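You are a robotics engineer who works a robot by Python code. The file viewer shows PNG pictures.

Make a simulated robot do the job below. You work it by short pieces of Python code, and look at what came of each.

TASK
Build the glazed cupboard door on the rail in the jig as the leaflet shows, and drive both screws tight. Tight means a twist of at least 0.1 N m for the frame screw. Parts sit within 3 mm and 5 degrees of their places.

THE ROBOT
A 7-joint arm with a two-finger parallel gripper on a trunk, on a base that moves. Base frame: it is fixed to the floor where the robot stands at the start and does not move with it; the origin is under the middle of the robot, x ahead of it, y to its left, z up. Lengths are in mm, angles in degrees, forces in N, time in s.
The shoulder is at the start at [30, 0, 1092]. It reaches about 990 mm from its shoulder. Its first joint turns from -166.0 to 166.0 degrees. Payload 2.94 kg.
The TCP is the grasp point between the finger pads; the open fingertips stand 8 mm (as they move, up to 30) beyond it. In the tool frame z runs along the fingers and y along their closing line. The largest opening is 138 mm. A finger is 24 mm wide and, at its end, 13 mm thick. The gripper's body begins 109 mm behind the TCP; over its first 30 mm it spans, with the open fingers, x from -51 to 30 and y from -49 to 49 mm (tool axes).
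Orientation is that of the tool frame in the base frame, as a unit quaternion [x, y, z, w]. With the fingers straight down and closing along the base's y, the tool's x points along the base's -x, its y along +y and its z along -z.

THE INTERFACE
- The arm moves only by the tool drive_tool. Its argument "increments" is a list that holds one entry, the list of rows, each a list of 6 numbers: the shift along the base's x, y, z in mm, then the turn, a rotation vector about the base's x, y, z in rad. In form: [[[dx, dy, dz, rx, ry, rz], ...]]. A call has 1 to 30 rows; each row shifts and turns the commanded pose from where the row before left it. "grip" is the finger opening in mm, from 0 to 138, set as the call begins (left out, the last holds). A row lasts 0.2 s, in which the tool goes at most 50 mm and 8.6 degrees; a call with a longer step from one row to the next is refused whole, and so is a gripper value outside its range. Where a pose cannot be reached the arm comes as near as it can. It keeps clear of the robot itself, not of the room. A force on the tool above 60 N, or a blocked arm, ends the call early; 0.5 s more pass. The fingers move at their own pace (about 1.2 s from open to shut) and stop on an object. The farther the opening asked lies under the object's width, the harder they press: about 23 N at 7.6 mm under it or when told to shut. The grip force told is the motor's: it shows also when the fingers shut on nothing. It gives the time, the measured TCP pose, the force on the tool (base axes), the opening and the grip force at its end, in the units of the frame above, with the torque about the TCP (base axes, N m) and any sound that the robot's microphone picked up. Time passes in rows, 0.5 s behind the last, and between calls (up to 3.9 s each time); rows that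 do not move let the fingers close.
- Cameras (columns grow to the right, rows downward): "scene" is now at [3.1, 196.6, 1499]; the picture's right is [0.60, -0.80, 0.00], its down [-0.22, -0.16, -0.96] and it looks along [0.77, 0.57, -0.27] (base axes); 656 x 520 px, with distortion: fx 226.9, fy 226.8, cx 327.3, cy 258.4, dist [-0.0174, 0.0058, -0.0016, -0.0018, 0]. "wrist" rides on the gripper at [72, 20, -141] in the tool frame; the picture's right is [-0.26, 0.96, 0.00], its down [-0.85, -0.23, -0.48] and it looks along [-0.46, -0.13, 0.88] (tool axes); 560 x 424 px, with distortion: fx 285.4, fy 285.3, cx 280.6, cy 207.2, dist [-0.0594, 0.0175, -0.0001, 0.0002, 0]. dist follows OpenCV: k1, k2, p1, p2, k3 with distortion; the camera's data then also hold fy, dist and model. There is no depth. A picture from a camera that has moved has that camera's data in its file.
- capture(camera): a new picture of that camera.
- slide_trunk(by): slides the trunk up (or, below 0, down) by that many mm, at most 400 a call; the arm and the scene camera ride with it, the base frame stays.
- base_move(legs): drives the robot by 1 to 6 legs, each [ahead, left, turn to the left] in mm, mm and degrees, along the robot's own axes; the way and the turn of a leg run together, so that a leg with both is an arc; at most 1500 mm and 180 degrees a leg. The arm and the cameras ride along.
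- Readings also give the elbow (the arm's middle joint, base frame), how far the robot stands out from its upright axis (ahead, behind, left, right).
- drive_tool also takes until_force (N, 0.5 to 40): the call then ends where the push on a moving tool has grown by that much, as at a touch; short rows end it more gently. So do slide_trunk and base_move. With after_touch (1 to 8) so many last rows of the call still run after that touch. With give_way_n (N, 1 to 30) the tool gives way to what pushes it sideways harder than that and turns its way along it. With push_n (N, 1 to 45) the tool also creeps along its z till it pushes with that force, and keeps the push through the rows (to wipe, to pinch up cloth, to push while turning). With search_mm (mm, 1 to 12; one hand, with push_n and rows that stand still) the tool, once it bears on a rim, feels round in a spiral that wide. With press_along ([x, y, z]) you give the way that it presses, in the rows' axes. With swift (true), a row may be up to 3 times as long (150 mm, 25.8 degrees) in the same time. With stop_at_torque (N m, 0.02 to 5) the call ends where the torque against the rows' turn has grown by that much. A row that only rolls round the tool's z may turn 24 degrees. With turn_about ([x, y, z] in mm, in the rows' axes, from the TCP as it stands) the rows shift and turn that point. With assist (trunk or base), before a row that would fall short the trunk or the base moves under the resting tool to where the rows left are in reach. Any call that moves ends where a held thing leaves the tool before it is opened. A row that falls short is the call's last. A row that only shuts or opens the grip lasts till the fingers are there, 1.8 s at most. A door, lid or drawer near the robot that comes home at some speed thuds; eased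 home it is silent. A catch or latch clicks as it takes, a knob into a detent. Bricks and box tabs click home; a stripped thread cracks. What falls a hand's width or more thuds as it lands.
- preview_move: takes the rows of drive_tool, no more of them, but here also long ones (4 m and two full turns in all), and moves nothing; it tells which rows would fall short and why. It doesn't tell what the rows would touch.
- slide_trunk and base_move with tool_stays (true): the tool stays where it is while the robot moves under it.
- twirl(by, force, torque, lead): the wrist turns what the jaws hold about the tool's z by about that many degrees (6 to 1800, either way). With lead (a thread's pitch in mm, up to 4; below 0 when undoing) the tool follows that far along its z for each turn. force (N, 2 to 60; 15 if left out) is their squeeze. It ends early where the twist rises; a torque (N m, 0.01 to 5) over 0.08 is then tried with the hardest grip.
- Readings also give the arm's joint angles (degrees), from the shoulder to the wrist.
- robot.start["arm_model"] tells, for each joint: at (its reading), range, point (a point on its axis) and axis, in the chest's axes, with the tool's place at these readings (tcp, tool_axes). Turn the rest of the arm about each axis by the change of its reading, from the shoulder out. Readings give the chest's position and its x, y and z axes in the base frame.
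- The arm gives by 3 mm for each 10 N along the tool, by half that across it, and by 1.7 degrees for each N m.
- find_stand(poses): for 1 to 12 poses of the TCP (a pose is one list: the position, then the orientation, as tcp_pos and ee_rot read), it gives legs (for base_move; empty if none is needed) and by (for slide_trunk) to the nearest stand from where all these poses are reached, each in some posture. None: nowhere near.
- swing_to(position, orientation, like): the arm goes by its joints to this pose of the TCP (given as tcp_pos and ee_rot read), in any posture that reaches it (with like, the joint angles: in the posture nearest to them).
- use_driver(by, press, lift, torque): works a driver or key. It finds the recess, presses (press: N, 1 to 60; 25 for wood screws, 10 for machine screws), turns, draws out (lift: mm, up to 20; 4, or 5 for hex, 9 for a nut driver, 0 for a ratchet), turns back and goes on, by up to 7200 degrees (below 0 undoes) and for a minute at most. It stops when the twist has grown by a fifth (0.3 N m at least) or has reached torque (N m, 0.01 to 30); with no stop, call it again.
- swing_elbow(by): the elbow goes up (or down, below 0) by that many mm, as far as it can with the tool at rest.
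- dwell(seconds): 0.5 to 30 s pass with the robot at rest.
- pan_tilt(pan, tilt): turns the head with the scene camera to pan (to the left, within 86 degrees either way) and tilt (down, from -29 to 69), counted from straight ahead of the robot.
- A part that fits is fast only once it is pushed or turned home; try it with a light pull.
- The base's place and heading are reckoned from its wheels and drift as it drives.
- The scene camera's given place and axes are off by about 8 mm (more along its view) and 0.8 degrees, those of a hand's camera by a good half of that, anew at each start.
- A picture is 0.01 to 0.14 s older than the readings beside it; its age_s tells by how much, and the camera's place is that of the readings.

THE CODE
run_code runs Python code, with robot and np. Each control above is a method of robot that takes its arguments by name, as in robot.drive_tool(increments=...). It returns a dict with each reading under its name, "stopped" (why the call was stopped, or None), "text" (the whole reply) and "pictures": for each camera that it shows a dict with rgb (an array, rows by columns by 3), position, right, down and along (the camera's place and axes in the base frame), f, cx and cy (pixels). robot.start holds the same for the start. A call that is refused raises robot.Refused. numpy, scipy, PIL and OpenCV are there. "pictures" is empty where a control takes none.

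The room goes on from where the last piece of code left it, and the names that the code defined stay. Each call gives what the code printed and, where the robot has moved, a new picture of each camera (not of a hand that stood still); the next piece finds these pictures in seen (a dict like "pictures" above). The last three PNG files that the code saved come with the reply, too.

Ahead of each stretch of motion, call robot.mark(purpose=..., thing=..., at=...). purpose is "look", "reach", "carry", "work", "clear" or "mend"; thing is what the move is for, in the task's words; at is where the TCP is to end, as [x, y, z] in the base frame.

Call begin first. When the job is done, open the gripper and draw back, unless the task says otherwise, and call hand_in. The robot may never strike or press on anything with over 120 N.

Request:
begin()

```text
The code runs in /workdir/runs/start0.
time: 0.0
tcp_pos: [219.2, 348.0, 1073.4]
ee_rot: [0.013, 1.0, -0.001, 0.001]
wrist_force: [0.6, 0.2, -0.5]
torque: [-0.03, 0.02, 0.0]
grip_width: 138.0
grasp_force: 0.1
joint angles: [-53.4, 4.2, 8.6, 108.4, -0.7, 67.5, 63.8]
elbow: [62.6, 53.8, 1450.1]
trunk travel left (down, up): [-313.0, 141.0]
robot x, y, heading: [0.7, 1.5, -0.2]
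stands out: [283.0, 283.0, 442.0, 283.0]
chest position: [-0.5, 1.0, 1092.9]
chest axes: [[1.0, 0.0, 0.0], [0.0, 1.0, 0.0], [0.0, 0.0, 1.0]]
head pan, tilt: [36.5, 15.9]
at 0 s; pictures: scene, wrist
```

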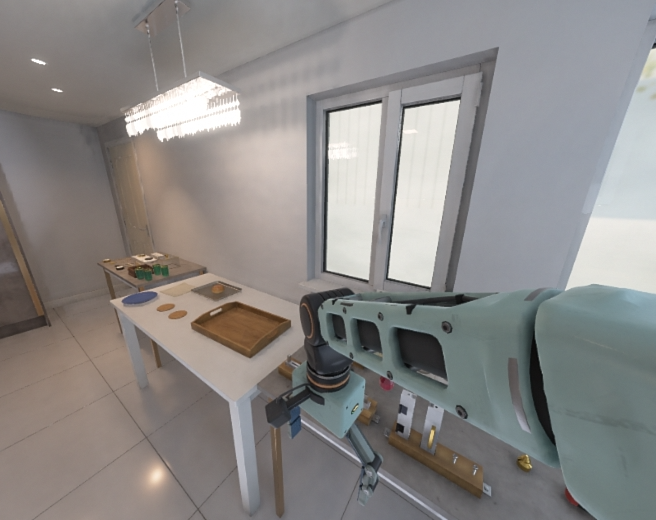

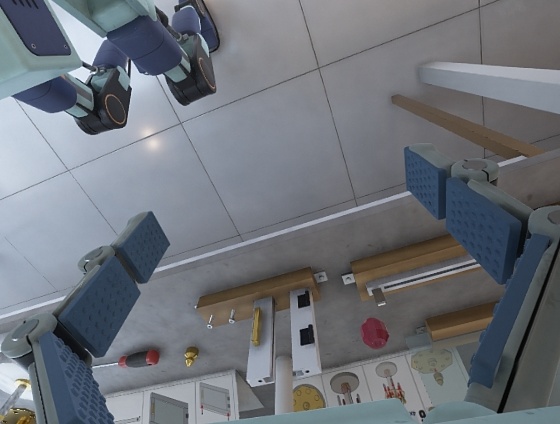

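```python
s=robot.start
for k,v in s.items():
    if k not in('pictures',): print(k,v)
for c,p in s['pictures'].items():
    print(c,{k:(v if k!='rgb' else v.shape) for k,v in p.items()})
print([m for m in dir(robot) if not m.startswith('_')])
from PIL import Image
Image.fromarray(s['pictures']['wrist']['rgb']).rotate(180).resize((1680,1272),Image.LANCZOS).save('w.png')
Image.fromarray(s['pictures']['scene']['rgb']).resize((1312,1040),Image.LANCZOS).save('s.png')
```

```text
stopped None
text time: 0.0
tcp_pos: [219.2, 348.0, 1073.4]
ee_rot: [0.013, 1.0, -0.001, 0.001]
wrist_force: [0.6, 0.2, -0.5]
torque: [-0.03, 0.02, 0.0]
grip_width: 138.0
grasp_force: 0.1
joint angles: [-53.4, 4.2, 8.6, 108.4, -0.7, 67.5, 63.8]
elbow: [62.6, 53.8, 1450.1]
trunk travel left (down, up): [-313.0, 141.0]
robot x, y, heading: [0.7, 1.5, -0.2]
stands out: [283.0, 283.0, 442.0, 283.0]
chest position: [-0.5, 1.0, 1092.9]
chest axes: [[1.0, 0.0, 0.0], [0.0, 1.0, 0.0], [0.0, 0.0, 1.0]]
head pan, tilt: [36.5, 15.9]
time 0.0
tcp_pos [219.2, 348.0, 1073.4]
ee_rot [0.013, 1.0, -0.001, 0.001]
wrist_force [0.6, 0.2, -0.5]
torque [-0.03, 0.02, 0.0]
grip_width 138.0
grasp_force 0.1
joint angles [-53.4, 4.2, 8.6, 108.4, -0.7, 67.5, 63.8]
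elbow [62.6, 53.8, 1450.1]
trunk travel left (down, up) [-313.0, 141.0]
robot x, y, heading [0.7, 1.5, -0.2]
stands out [283.0, 283.0, 442.0, 283.0]
chest position [-0.5, 1.0, 1092.9]
chest axes [[1.0, 0.0, 0.0], [0.0, 1.0, 0.0], [0.0, 0.0, 1.0]]
head pan, tilt [36.5, 15.9]
arm_model {'at': [-53.4, 4.25, 8.59, 108.42, -0.75, 67.47, 63.81], 'range': [[-164.0, 164.0], [-84.0, 118.0], [-147.0, 147.0], [2.0, 147.0], [-164.0, 164.0], [-115.0, 115.0], [-172.0, 172.0]], 'point': [[30.0, 0.0, -140.0], [30.0, 0.0, 0.0], [34.8, 6.4, 107.7], [61.9, 51.5, 356.5], [116.6, 154.5, 345.0], [218.9, 348.9, 253.5], [218.9, 348.7, 183.5]], 'axis': [[0.0, 0.0, -1.0], [-0.8029, 0.5962, 0.0], [0.0442, 0.0595, 0.9973], [-0.8827, 0.4699, 0.0111], [0.43, 0.8168, -0.3846], [-0.8851, 0.4654, -0.001], [0.0002, -0.0019, -1.0]], 'slides': [False, False, False, False, False, False, False], 'tcp': [218.9, 348.4, -18.5], 'tool_axes': [[-0.9996, 0.027, -0.0002], [0.027, 0.9996, -0.0019], [0.0002, -0.0019, -1.0]]}
scene {'position': array([   3.1,  196.6, 1499. ]), 'right': array([ 0.5953, -0.8035,  0.    ]), 'down': array([-0.2195, -0.1626, -0.962 ]), 'along': array([ 0.7729,  0.5727, -0.2731]), 'f': 226.9, 'cx': 327.3, 'cy': 258.4, 'fy': 226.8, 'dist': array([-0.0174,  0.0058, -0.0016, -0.0018,  0.    ]), 'model': 'radial', 'age_s': 0.021, 'rgb': (520, 656, 3)}
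wrist {'position': array([ 146.2,  369.9, 1214.3]), 'right': array([ 0.2882,  0.9575, -0.0041]), 'down': array([ 0.8422, -0.2514,  0.4771]), 'along': array([ 0.4559, -0.141 , -0.8788]), 'f': 285.4, 'cx': 280.6, 'cy': 207.2, 'fy': 285.3, 'dist': array([-0.0594,  0.0175, -0.0001,  0.0002,  0.    ]), 'model': 'radial', 'age_s': 0.025, 'rgb': (424, 560, 3)}
['Refused', 'start']
at 0 s; pictures: w.png, s.png
```

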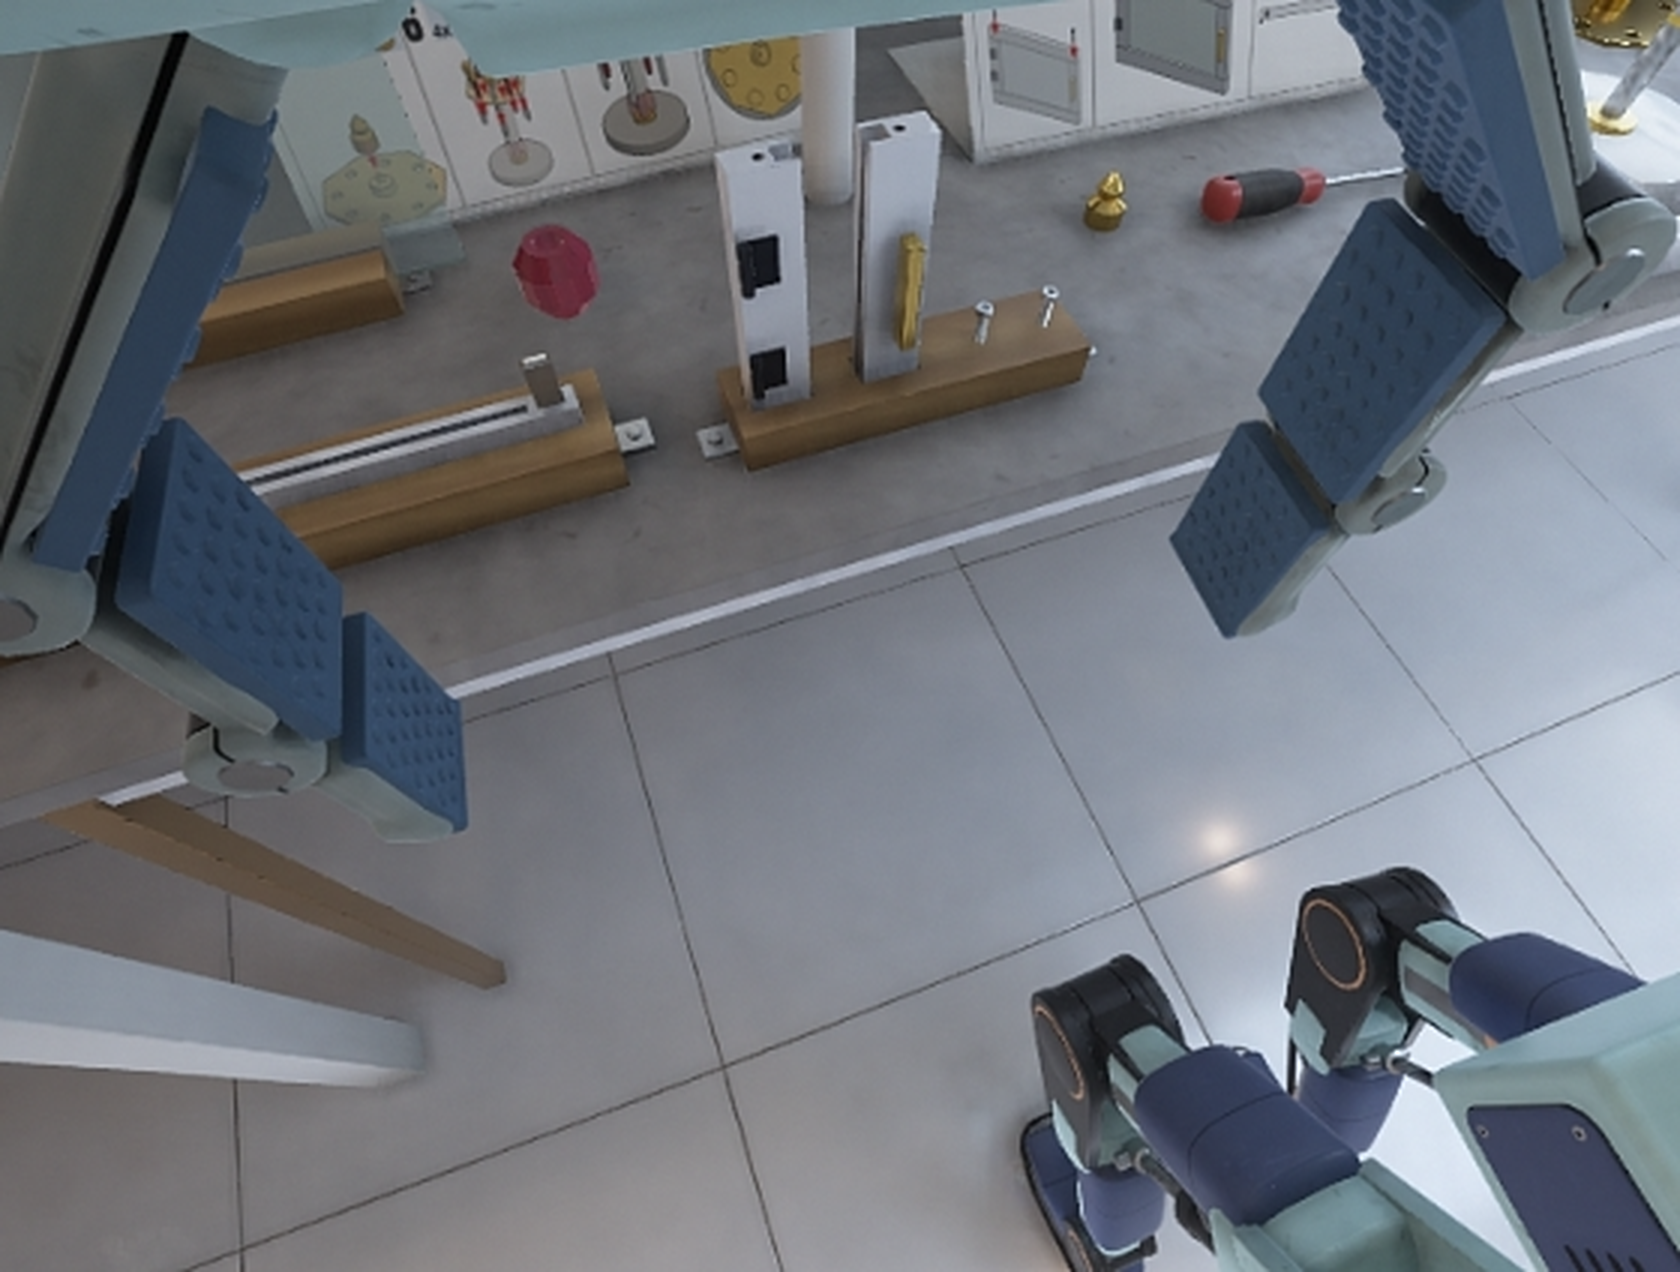

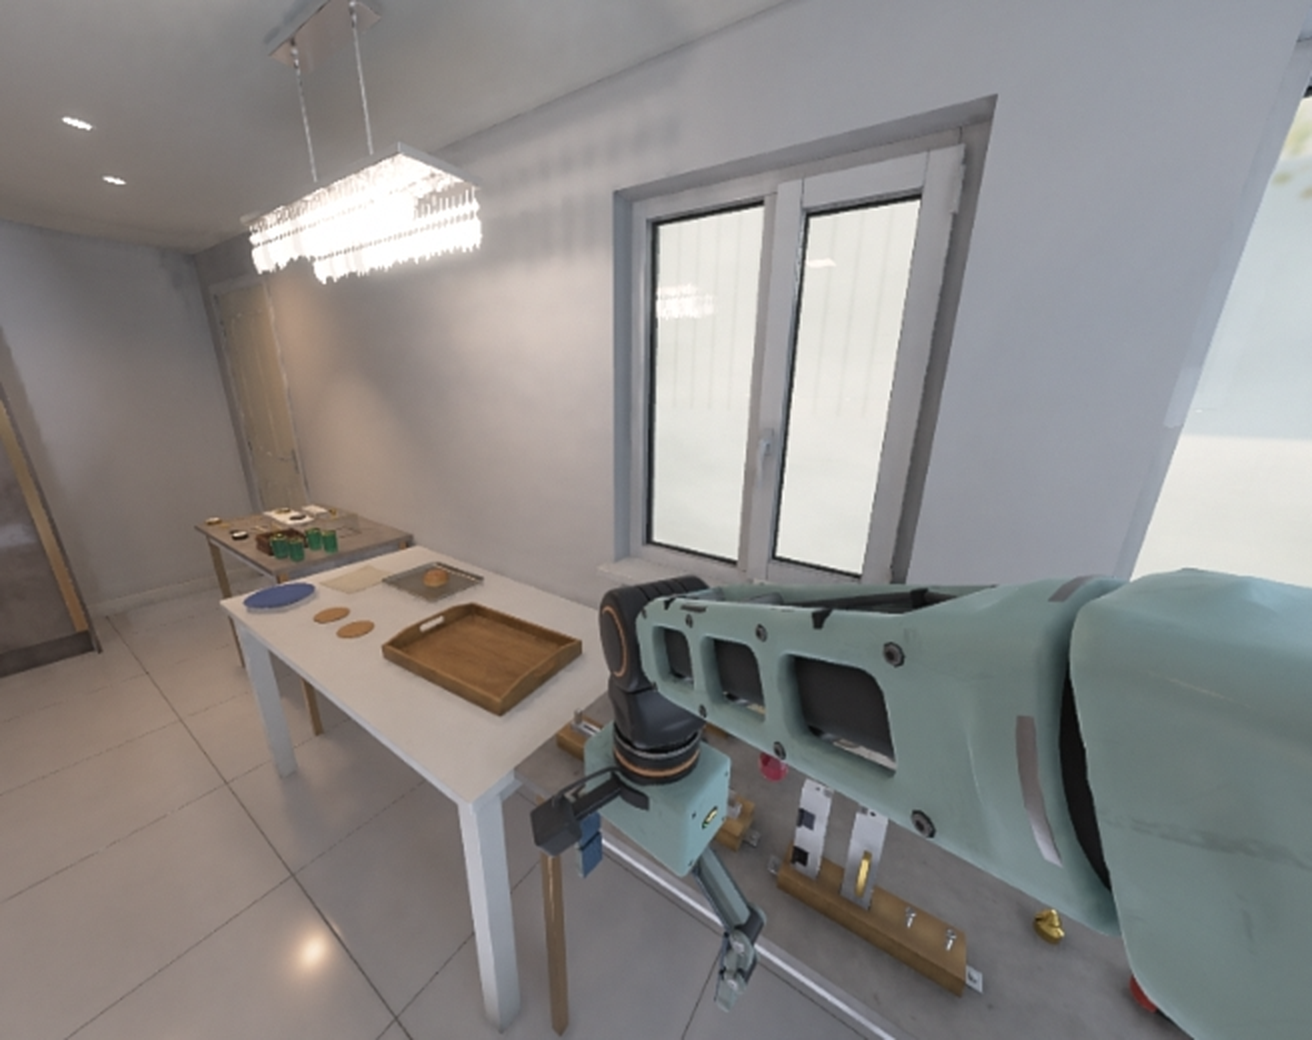

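```python
import cv2
from scipy.spatial.transform import Rotation as Rot
from PIL import Image, ImageDraw
np.set_printoptions(precision=2,suppress=True)
def Kof(p): return np.array([[p['f'],0,p['cx']],[0,p.get('fy',p['f']),p['cy']],[0,0,1.]])
def Rof(p): return np.array([p['right'],p['down'],p['along']]).T
def ray(p,u,v):
    x=cv2.undistortPointsIter(np.array([[[u,v]]],float),Kof(p),np.array(p['dist'],float),None,None,(3,50,1e-9))[0,0]
    d=Rof(p)@np.array([x[0],x[1],1.]);return np.array(p['position'],float),d/np.linalg.norm(d)
def proj(p,X):
    X=np.atleast_2d(np.array(X,float));Xc=(X-np.array(p['position']))@Rof(p)
    uv,_=cv2.projectPoints(Xc,np.zeros(3),np.zeros(3),Kof(p),np.array(p['dist'],float));return uv[:,0]
def onz(p,u,v,z):
    o,d=ray(p,u,v);return o+d*(z-o[2])/d[2]
def onplane(p,u,v,P,n):
    o,d=ray(p,u,v);n=np.array(n,float);return o+d*((np.array(P)-o)@n)/(d@n)
def tri(obs):
    A=np.zeros((3,3));b=np.zeros(3);rs=[]
    for p,u,v in obs:
        o,d=ray(p,u,v);M=np.eye(3)-np.outer(d,d);A+=M;b+=M@o;rs.append((o,M))
    X=np.linalg.solve(A,b);return X,[round(float(np.linalg.norm(M@(X-o))),2) for o,M in rs]
def crop(p,u0,v0,u1,v1,k,name,grid=True,flip=False,pts=None,gamma=1.0,step=10):
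    a=p['rgb'][v0:v1,u0:u1]
    if gamma!=1: a=(255*(a/255.)**gamma).astype(np.uint8)
    im=Image.fromarray(a).resize(((u1-u0)*k,(v1-v0)*k),Image.BICUBIC)
    W,H=im.size
    if flip: im=im.rotate(180)
    d=ImageDraw.Draw(im)
    def T(u,v):
        x=(u-u0+.5)*k;y=(v-v0+.5)*k
        return (W-x,H-y) if flip else (x,y)
    if grid:
        for u in range(-(-u0//step)*step,u1,step):
            x,_=T(u,v0);d.line([x,0,x,8],fill=(255,255,0));d.text((x+2,8),str(u),fill=(255,255,0))
            for v in range(-(-v0//step)*step,v1,step):
                x,y=T(u,v);d.point([x,y],fill=(255,255,0));d.point([x+1,y],fill=(255,0,0))
        for v in range(-(-v0//step)*step,v1,step):
            _,y=T(u0,v);d.line([0,y,8,y],fill=(255,255,0));d.text((10,y-5),str(v),fill=(255,255,0))
    if pts is not None:
        for u,v in pts:
            x,y=T(u,v);d.line([x-5,y,x+5,y],fill=(0,255,0));d.line([x,y-5,x,y+5],fill=(0,255,0))
    im.save(name)
S0=s['pictures']['scene'];W0=s['pictures']['wrist']
def w3(x,y): return (560-x/3-.5,424-y/3-.5)
for n,a,b in [('screw1',(984,308),(910,912)),('screw2',(1050,292),(951,934)),('finial',(1105,212),(1048,930)),('rackcorner bottom',(1082,380),(962,995)),('rack L bottom',(748,470),(778,885)),('red',(556,270),(773,765)),('jig R bottom',(628,485),(737,850))]:
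    print(n,tri([(W0,*w3(*a)),(S0,b[0]/2-.5,b[1]/2-.5)]))
```

```text
screw1 (array([495.12, 179.38, 894.65]), [1.31, 1.31])
screw2 (array([499.01, 137.31, 892.96]), [1.08, 1.08])
finial (array([610.48,  35.95, 851.15]), [0.67, 0.67])
rackcorner bottom (array([472.9 , 117.71, 847.27]), [2.53, 2.53])
rack L bottom (array([457.06, 327.29, 854.21]), [3.79, 3.79])
red (array([629.27, 406.17, 872.9 ]), [4.03, 4.03])
jig R bottom (array([465.72, 392.7 , 855.99]), [5.18, 5.18])
at 0 s; pictures: none, as the robot has not moved
```

```python
robot.mark(purpose="look",thing="jig, parts and leaflet",at=[219,348,1073])
r=robot.pan_tilt(pan=15,tilt=45);print(r['text'])
S1=robot.capture(camera='scene');print(S1.keys())
S1=S1['pictures']['scene']
crop(S1,0,0,656,520,2,'s.png',grid=False)
```

```text
time: 1.1
tcp_pos: [219.2, 348.0, 1073.4]
ee_rot: [0.013, 1.0, -0.001, 0.001]
wrist_force: [-1.0, 0.4, -0.3]
torque: [0.03, 0.04, 0.03]
grip_width: 138.0
grasp_force: 0.1
joint angles: [-53.4, 4.2, 8.6, 108.4, -0.7, 67.5, 63.8]
elbow: [62.6, 53.8, 1450.1]
trunk travel left (down, up): [-313.0, 141.0]
robot x, y, heading: [0.7, 1.5, -0.2]
stands out: [283.0, 283.0, 442.0, 283.0]
chest position: [-0.5, 1.0, 1092.9]
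chest axes: [[1.0, 0.0, 0.0], [0.0, 1.0, 0.0], [0.0, 0.0, 1.0]]
head pan, tilt: [31.4, 22.6]
cut short: leg 1
dict_keys(['stopped', 'text', 'taken', 'pictures'])
at 1 s; pictures: scene, wrist, s.png
```

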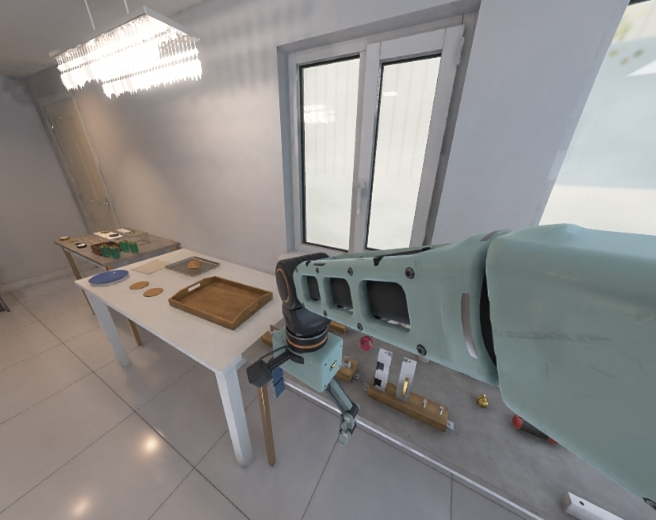

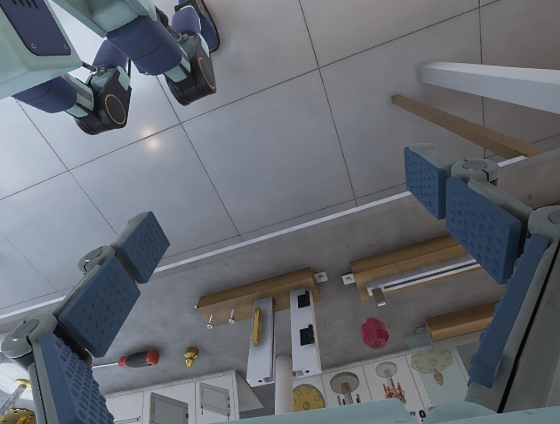

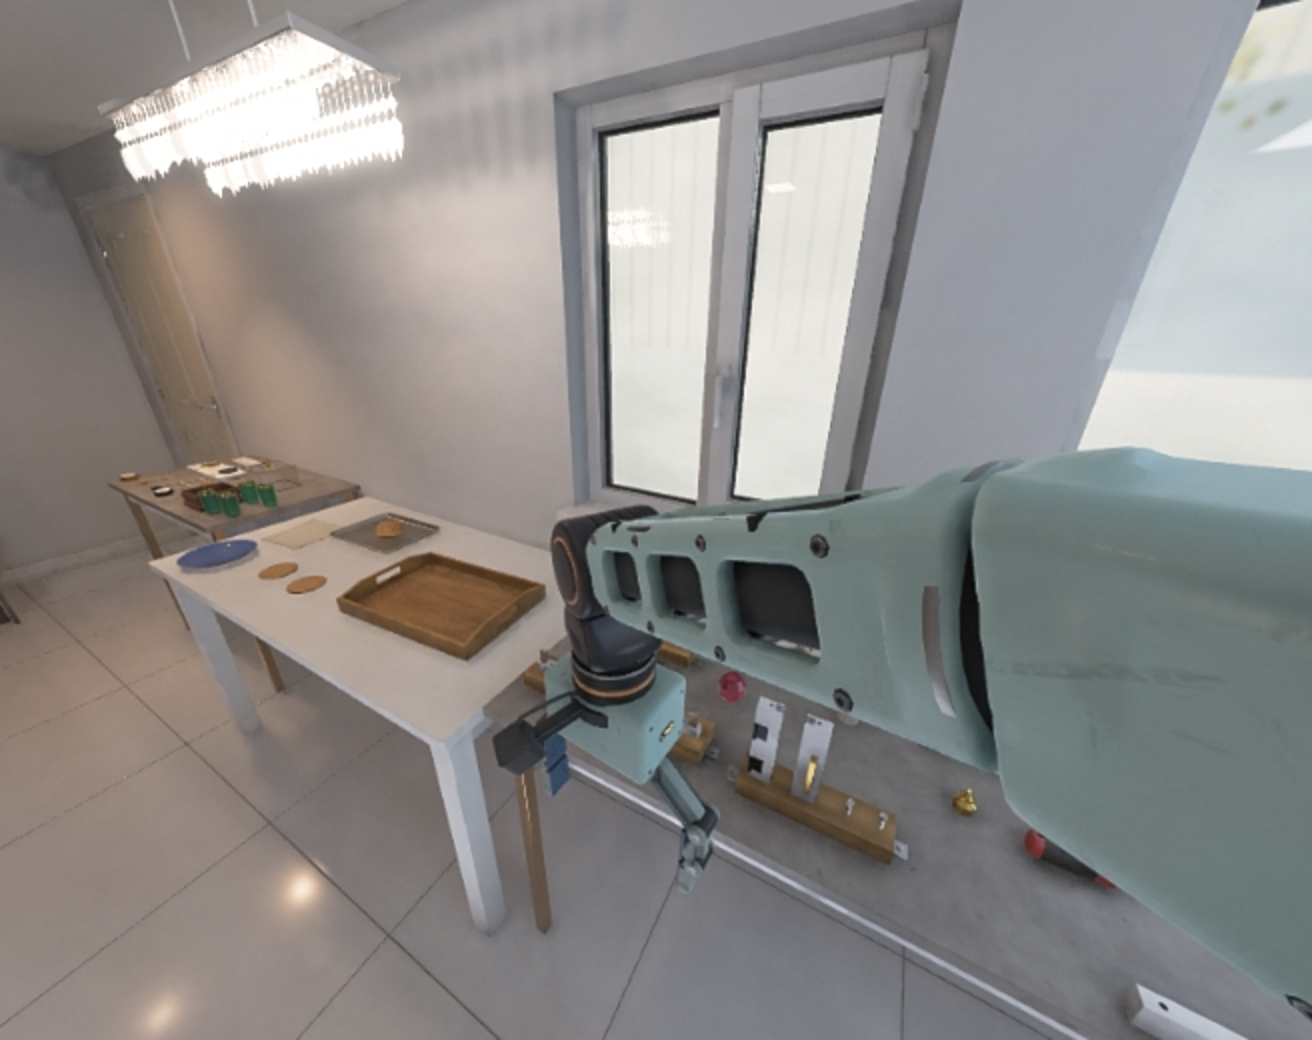

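```python
r=robot.swing_elbow(by=-220);print(r['text'])
```

```text
time: 4.3
tcp_pos: [219.7, 348.3, 1073.4]
ee_rot: [0.014, 1.0, 0.001, -0.001]
wrist_force: [0.4, 0.2, 0.4]
torque: [-0.03, 0.03, 0.01]
grip_width: 138.0
grasp_force: 0.1
joint angles: [3.4, 55.9, 107.9, 108.5, -52.2, 93.5, 113.4]
elbow: [322.4, 14.4, 1302.9]
out of reach, approached as far as the arm can: row 1
trunk travel left (down, up): [-313.0, 141.0]
robot x, y, heading: [0.7, 1.5, -0.2]
stands out: [399.0, 283.0, 442.0, 283.0]
chest position: [-0.1, 1.1, 1092.9]
chest axes: [[1.0, 0.0, -0.0004], [0.0, 1.0, -0.0001], [0.0004, 0.0001, 1.0]]
head pan, tilt: [31.4, 22.6]
at 4 s; pictures: scene, wrist
```

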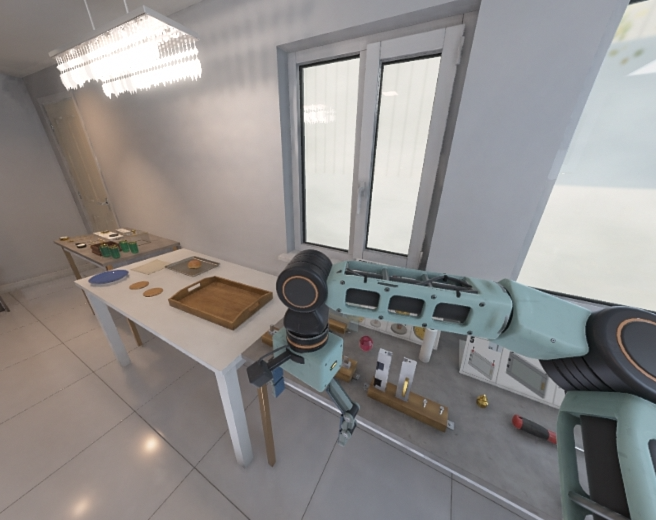

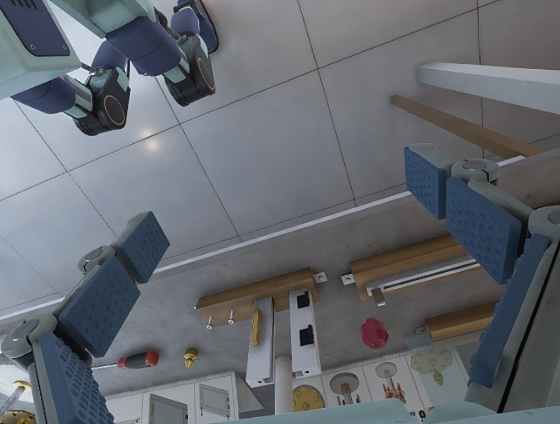

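```python
r=robot.pan_tilt(pan=5,tilt=42);print(r['text'])
S2=robot.capture(camera='scene')['pictures']['scene'];print({k:v for k,v in S2.items() if k!='rgb'})
crop(S2,100,100,656,480,3,'s.png',grid=False)
```

```text
time: 5.6
tcp_pos: [219.2, 348.1, 1073.4]
ee_rot: [0.013, 1.0, 0.0, 0.001]
wrist_force: [-0.9, -0.6, -0.2]
torque: [0.0, -0.01, 0.01]
grip_width: 138.0
grasp_force: 0.1
joint angles: [3.3, 55.7, 107.7, 108.4, -52.0, 93.5, 113.3]
elbow: [320.8, 15.6, 1303.2]
trunk travel left (down, up): [-313.0, 141.0]
robot x, y, heading: [0.7, 1.5, -0.2]
stands out: [397.0, 283.0, 442.0, 283.0]
chest position: [-0.5, 1.0, 1092.9]
chest axes: [[1.0, 0.0, 0.0], [0.0, 1.0, 0.0], [0.0, 0.0, 1.0]]
head pan, tilt: [5.1, 42.1]
{'position': array([  10.9,  143.1, 1453.6]), 'right': array([ 0.09, -1.  ,  0.  ]), 'down': array([-0.67, -0.06, -0.74]), 'along': array([ 0.74,  0.07, -0.67]), 'f': 226.9, 'cx': 327.3, 'cy': 258.4, 'fy': 226.8, 'dist': array([-0.02,  0.01, -0.  , -0.  ,  0.  ]), 'model': 'radial', 'age_s': 0.049}
at 6 s; pictures: scene, wrist, s.png
```

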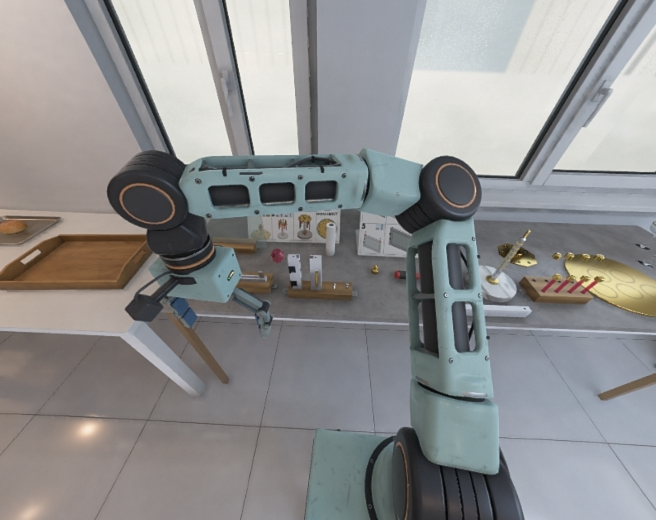

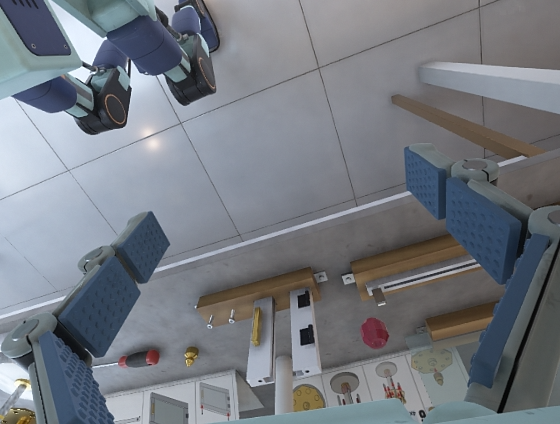

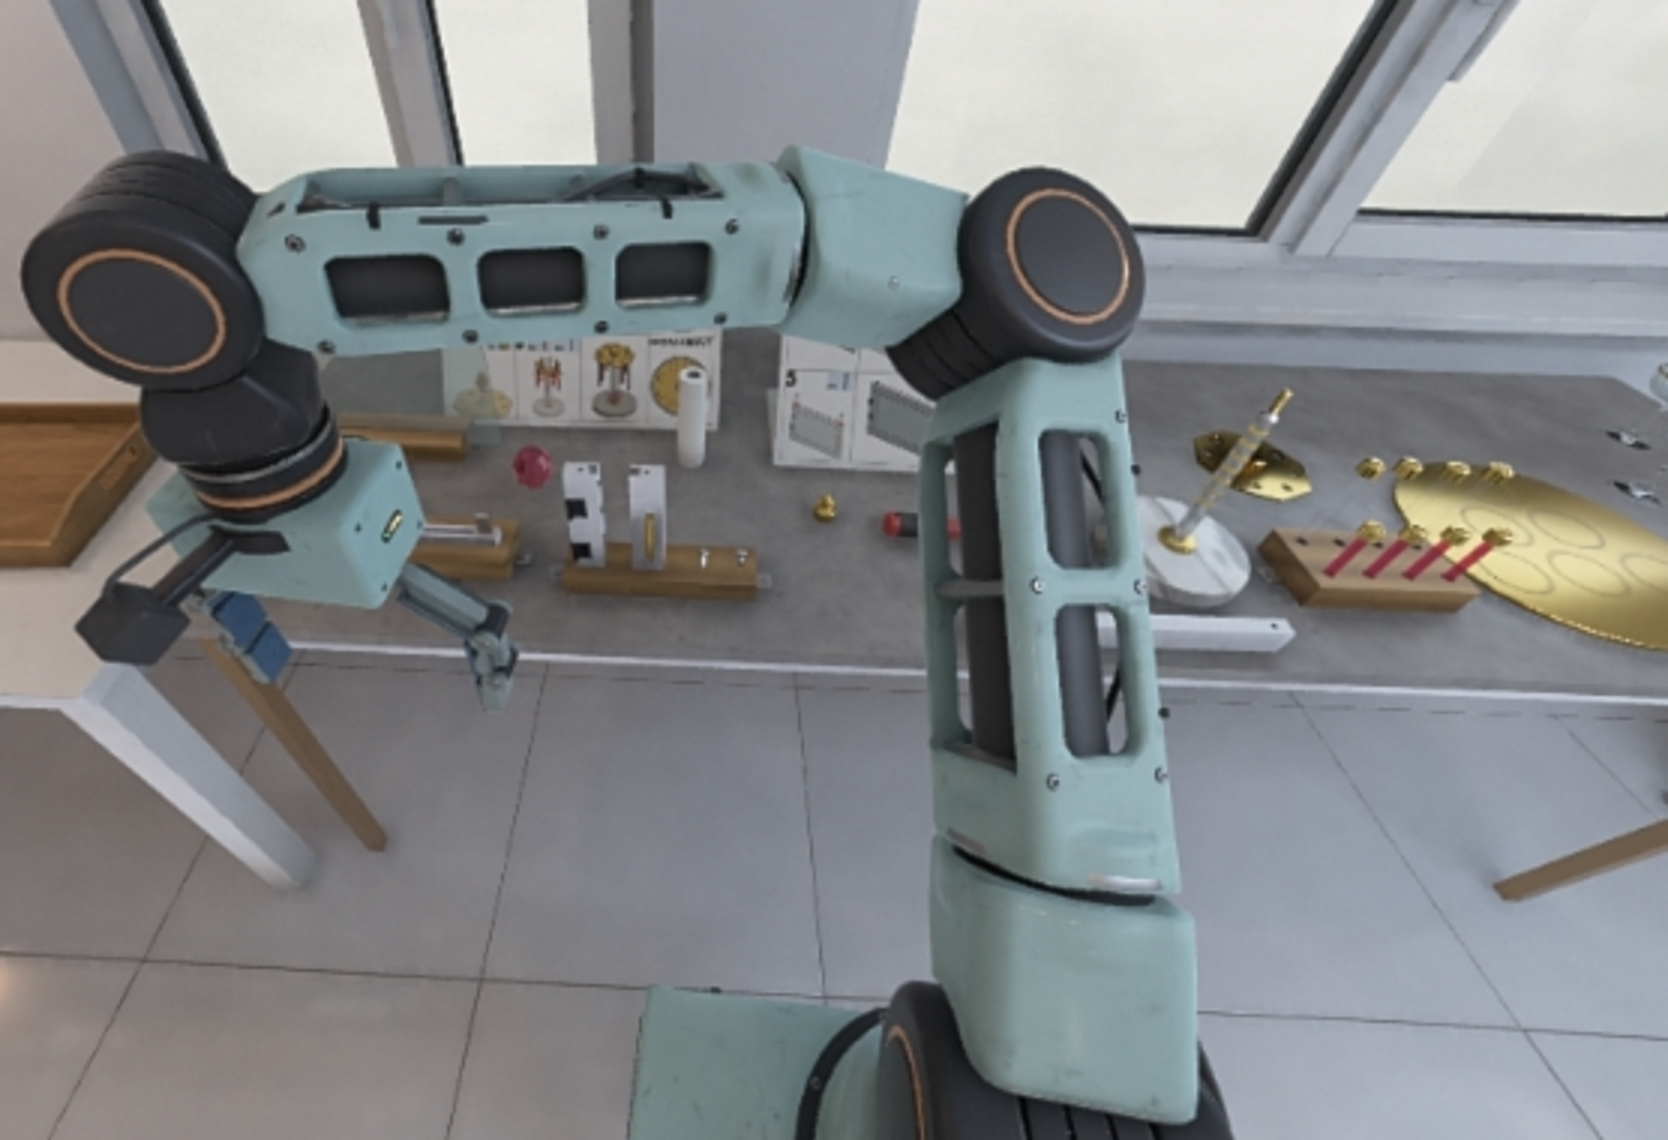

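```python
def s3(x,y): return (100+x/3-.5,100+y/3-.5)
for n,a,z in [('leaf BL',(775,466),845),('leaf B mid',(915,470),845),('other leaf BR',(716,430),845),('other leaf BL',(445,425),845),('white tube base',(691,460),845),('driver butt',(884,523),860),('top rail end',(1290,635),865),('top rail mid',(1160,630),865),('marble',(1190,550),860),('edge',(540,660),845),('edge',(1500,697),845),('white table corner',(130,650),900),('glass rack R',(465,460),845)]:
    print(n,onz(S2,*s3(*a),z))
print('leaf BL',tri([(W0,*w3(975,163)),(S2,*s3(775,466))]))
print('hinge stile hole',tri([(W0,*w3(758,157)),(S2,*s3(580,470))]))
print('handle stile hole',tri([(W0,*w3(900,128)),(S2,*s3(650,472))]))
print('toprail L end',onz(S1,567,494,865))
print('leaf mid row', onplane(S2,*s3(783,367),[760,0,0],[1,0,0]))
print('white table corner',tri([(S0,470/2,800/2),(S2,*s3(75,700))]))
print('jig L end',onz(S0,560/2,745/2,845), 'tenon', onz(S0,578/2,712/2,915))
```

```text
leaf BL [714.46  80.79 845.  ]
leaf B mid [ 722.85 -108.17  845.  ]
other leaf BR [786.21 164.87 845.  ]
other leaf BL [762.76 558.48 845.  ]
white tube base [716.82 195.48 845.  ]
driver butt [603.26 -48.53 860.  ]
top rail end [ 470.24 -448.45  865.  ]
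top rail mid [ 465.72 -315.16  865.  ]
marble [ 589.16 -402.8   860.  ]
edge [388.31 324.68 845.  ]
edge [ 426.08 -636.19  845.  ]
white table corner [328.58 698.9  900.  ]
glass rack R [689.16 504.   845.  ]
leaf BL (array([740.32,  77.29, 818.72]), [3.13, 3.13])
hinge stile hole (array([523.63, 294.7 , 985.6 ]), [2.99, 2.99])
handle stile hole (array([530.01, 223.2 , 983.58]), [2.37, 2.37])
toprail L end [ 464.19 -109.23  865.  ]
leaf mid row [760.    81.61 973.77]
white table corner (array([378.2 , 949.54, 669.36]), [6.32, 6.32])
jig L end [465.3  762.96 845.  ] tenon [492.27 737.45 915.  ]
at 6 s; pictures: none, as the robot has not moved
```

```python
RD=np.diag([-1.,1,-1])  # fingers down, closing along y
def Rz(a): return Rot.from_euler('z',a,degrees=True).as_matrix()
def Ry(a): return Rot.from_euler('y',a,degrees=True).as_matrix()
def Rx(a): return Rot.from_euler('x',a,degrees=True).as_matrix()
last=r
def pose(r=None):
    r=r or last
    return np.array(r['tcp_pos'],float),Rot.from_quat(r['ee_rot']).as_matrix()
def brief(r):
    print({k:r[k] for k in ('time','tcp_pos','ee_rot','wrist_force','torque','grip_width','grasp_force','joint angles','stopped') if k in r})
    known=('time','tcp_pos','ee_rot','wrist_force','torque','grip_width','grasp_force','joint angles','elbow','trunk travel','robot x','stands out','chest','head pan')
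    for l in r['text'].split('\n'):
        if not l.startswith(known): print('  >',l)
def rows_for(wps,start=None,v=40,w=7.0,ease=True,n=None):
    p0,R0=start or pose()
    P=[p0]+[np.array(p,float) for p,_ in wps];Rs=[R0]
    for _,R in wps: Rs.append(Rs[-1] if R is None else R)
    L=[max(np.linalg.norm(P[i+1]-P[i])/v,np.degrees(Rot.from_matrix(Rs[i+1]@Rs[i].T).magnitude())/w,1e-6) for i in range(len(wps))]
    cum=np.r_[0,np.cumsum(L)];T=cum[-1]
    N=n or max(1,int(np.ceil(T+(1 if ease else 0))))
    wt=np.ones(N)
    if ease and N>2: wt[0]=wt[-1]=.5
    ts=np.r_[0,np.cumsum(wt)]/wt.sum()*T
    out=[]
    for t in ts:
        i=min(np.searchsorted(cum,t,side='right')-1,len(L)-1);f=(t-cum[i])/L[i]
        out.append((P[i]+(P[i+1]-P[i])*f,Rot.from_rotvec(Rot.from_matrix(Rs[i+1]@Rs[i].T).as_rotvec()*f).as_matrix()@Rs[i]))
    return [[float(x) for x in np.r_[b[0]-a[0],Rot.from_matrix(b[1]@a[1].T).as_rotvec()]] for a,b in zip(out,out[1:])]
LOG=[]
def drive(rows,quiet=False,**kw):
    global last
    r=robot.drive_tool(increments=[rows],**kw);last=r;LOG.append(r)
    if not quiet: brief(r)
    return r
def go(wps,v=40,w=7.0,n=None,start=None,ease=True,**kw):
    rows=rows_for(wps,start=start,v=v,w=w,n=n,ease=ease)
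    for i in range(0,len(rows),30):
        r=drive(rows[i:i+30],**kw)
        if r['stopped']: break
    return r
def prev(wps,**kw):
    print(robot.preview_move(increments=[rows_for(wps,**kw)])['text'])
PIC={}
def snap(name,cam='wrist'):
    p=dict(robot.capture(camera=cam)['pictures'][cam]);p['tcp'],p['R']=pose();p['joints']=last['joint angles'];p['grip']=last['grip_width'];PIC[name]=p;return p
W0['tcp'],W0['R']=pose(s)
A=([430,60,1110],Ry(-22)@RD);B=([600,-130,1110],Ry(-48)@RD)
prev([A,B])
robot.mark(purpose="look",thing="leaflet",at=B[0])
r=go([A]);print(r['pictures'].keys())
W1=snap('W1');S3=snap('S3','scene')
crop(W1,0,0,560,424,3,'w.png',grid=False,flip=True)
crop(S3,130,180,430,340,5,'s.png',grid=False)
```

```text
every row is in reach
{'time': 8.1, 'tcp_pos': [428.9, 59.6, 1109.8], 'ee_rot': [-0.001, 0.982, 0.0, 0.189], 'wrist_force': [-0.1, 0.8, 0.3], 'torque': [0.0, -0.04, -0.02], 'grip_width': 138.0, 'grasp_force': 0.1, 'joint angles': [61.5, 62.0, 124.1, 121.6, -68.8, 93.1, 70.3], 'stopped': None}
  > joints allow a turn about the tool's z of: [140.0, -240.0]
dict_keys([])
at 8 s; pictures: scene, wrist, w.png, s.png
```

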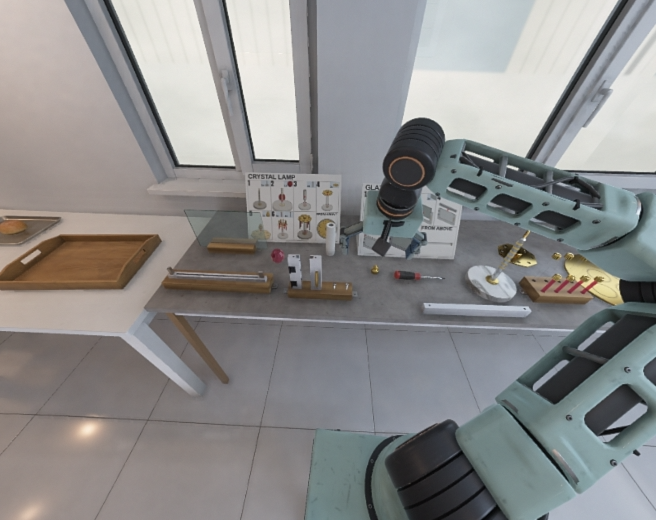

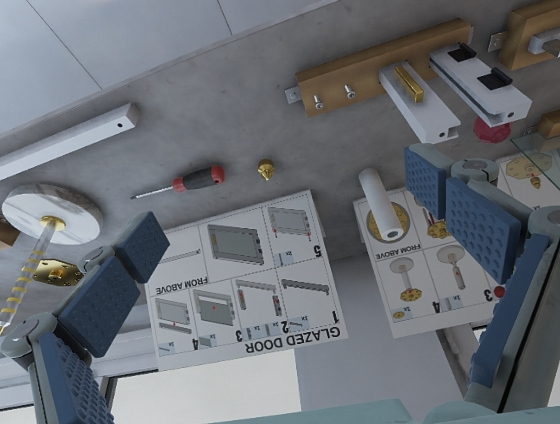

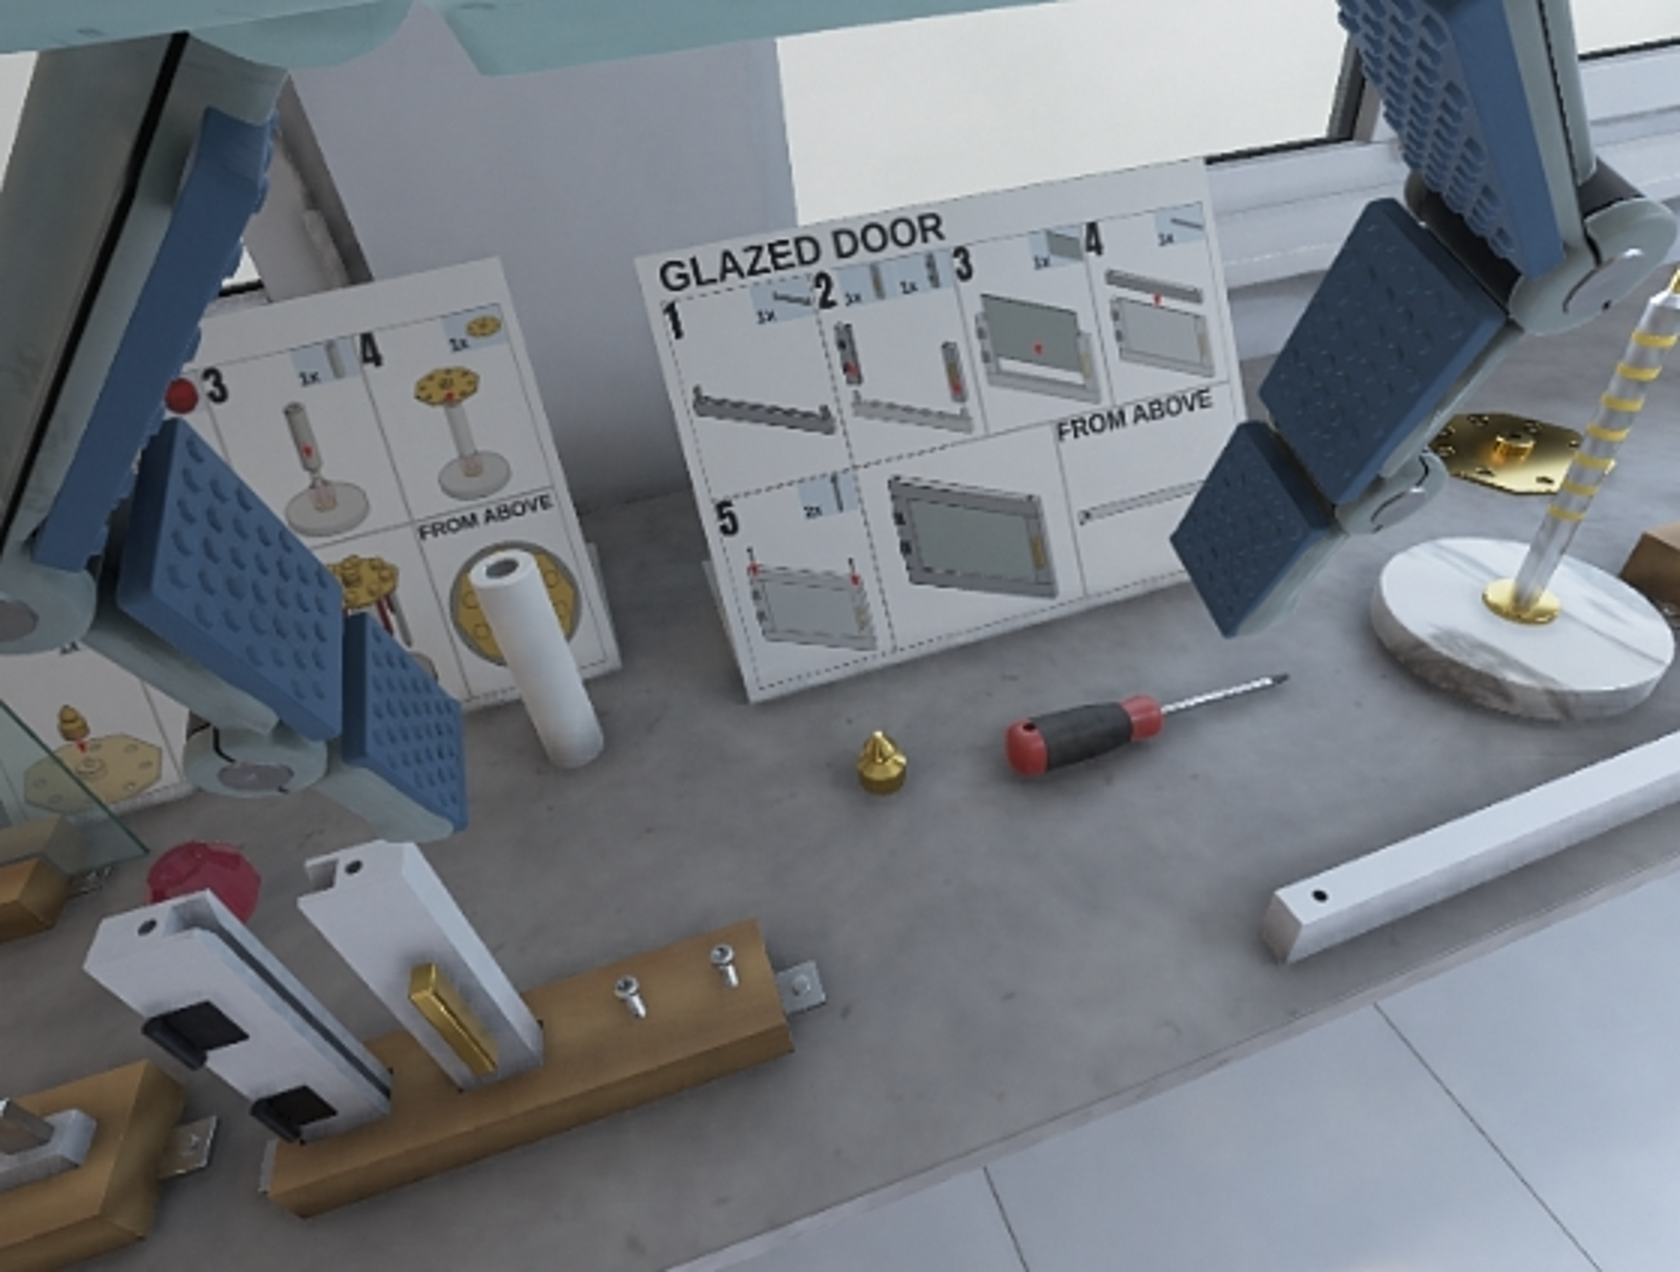

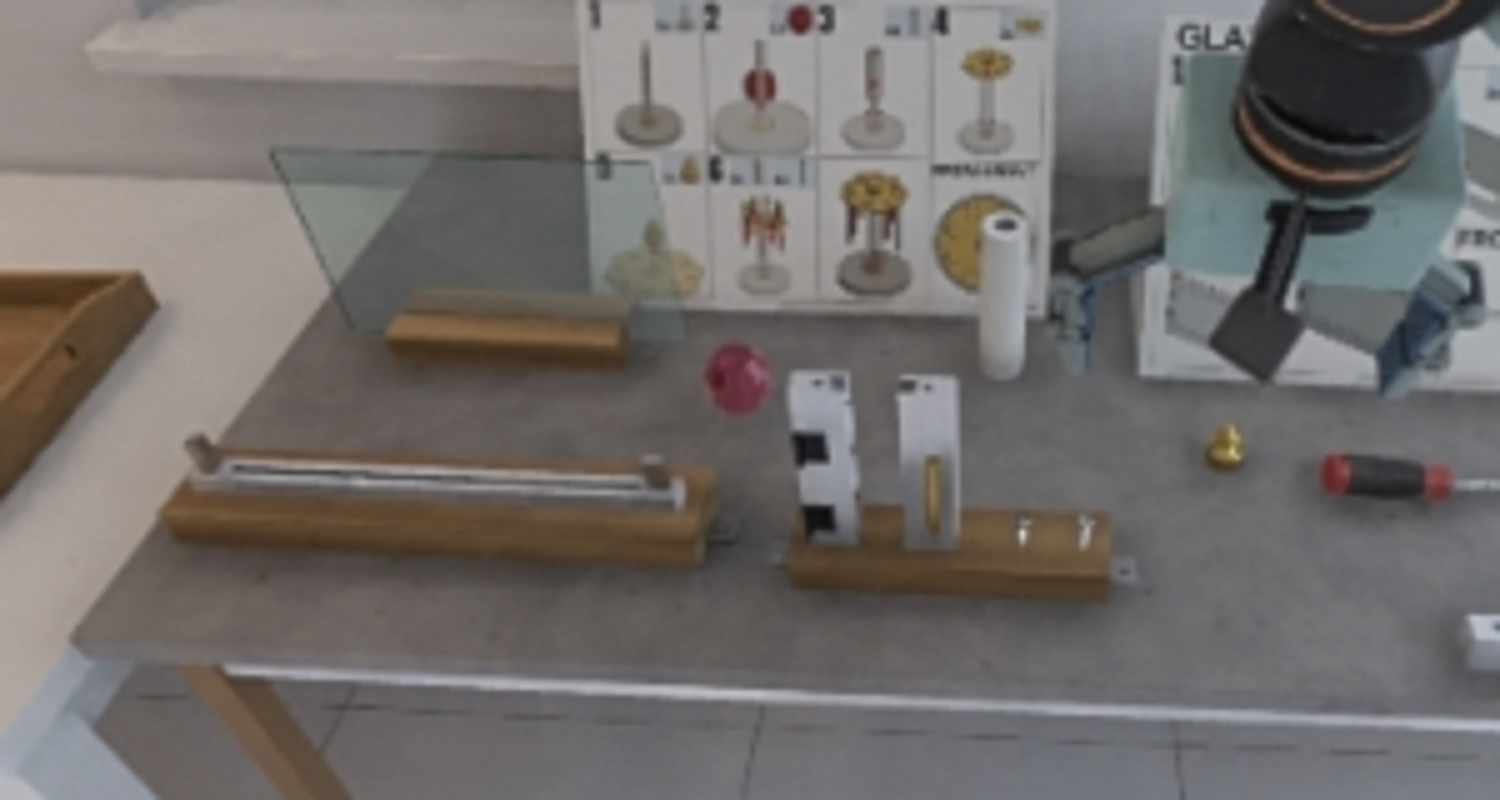

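```python
def snap(name,cam='wrist',n=4):
    ps=[robot.capture(camera=cam)['pictures'][cam] for _ in range(n)]
    p=dict(ps[-1]);p['rgb']=np.mean([q['rgb'].astype(float) for q in ps],0).round().astype(np.uint8)
    p['tcp'],p['R']=pose();p['joints']=last['joint angles'];p['grip']=last['grip_width'];PIC[name]=p
    p['spread']=float(np.abs(ps[0]['rgb'].astype(float)-ps[-1]['rgb']).mean());return p
print(W1['position'],W1['along'])
W1=snap('W1');print(W1['spread'],W1['position'],W1['along'])
src=np.float32([w3(635,258),w3(1205,157),w3(1270,555),w3(750,702)])
M=cv2.getPerspectiveTransform(src,np.float32([[0,0],[1600,0],[1600,1100],[0,1100]]))
o=cv2.warpPerspective(W1['rgb'],M,(1600,1100),flags=cv2.INTER_LANCZOS4)
Image.fromarray(np.clip(o*1.5,0,255).astype(np.uint8)).save('leaf.png')
crop(W1,280,0,560,160,6,'w.png',flip=True,gamma=.8)
```

```text
[ 309.    80.2 1214.2] [ 0.75 -0.12 -0.65]
5.552837207996406 [ 309.    80.2 1214.2] [ 0.75 -0.12 -0.65]
at 8 s; pictures: leaf.png, w.png
```

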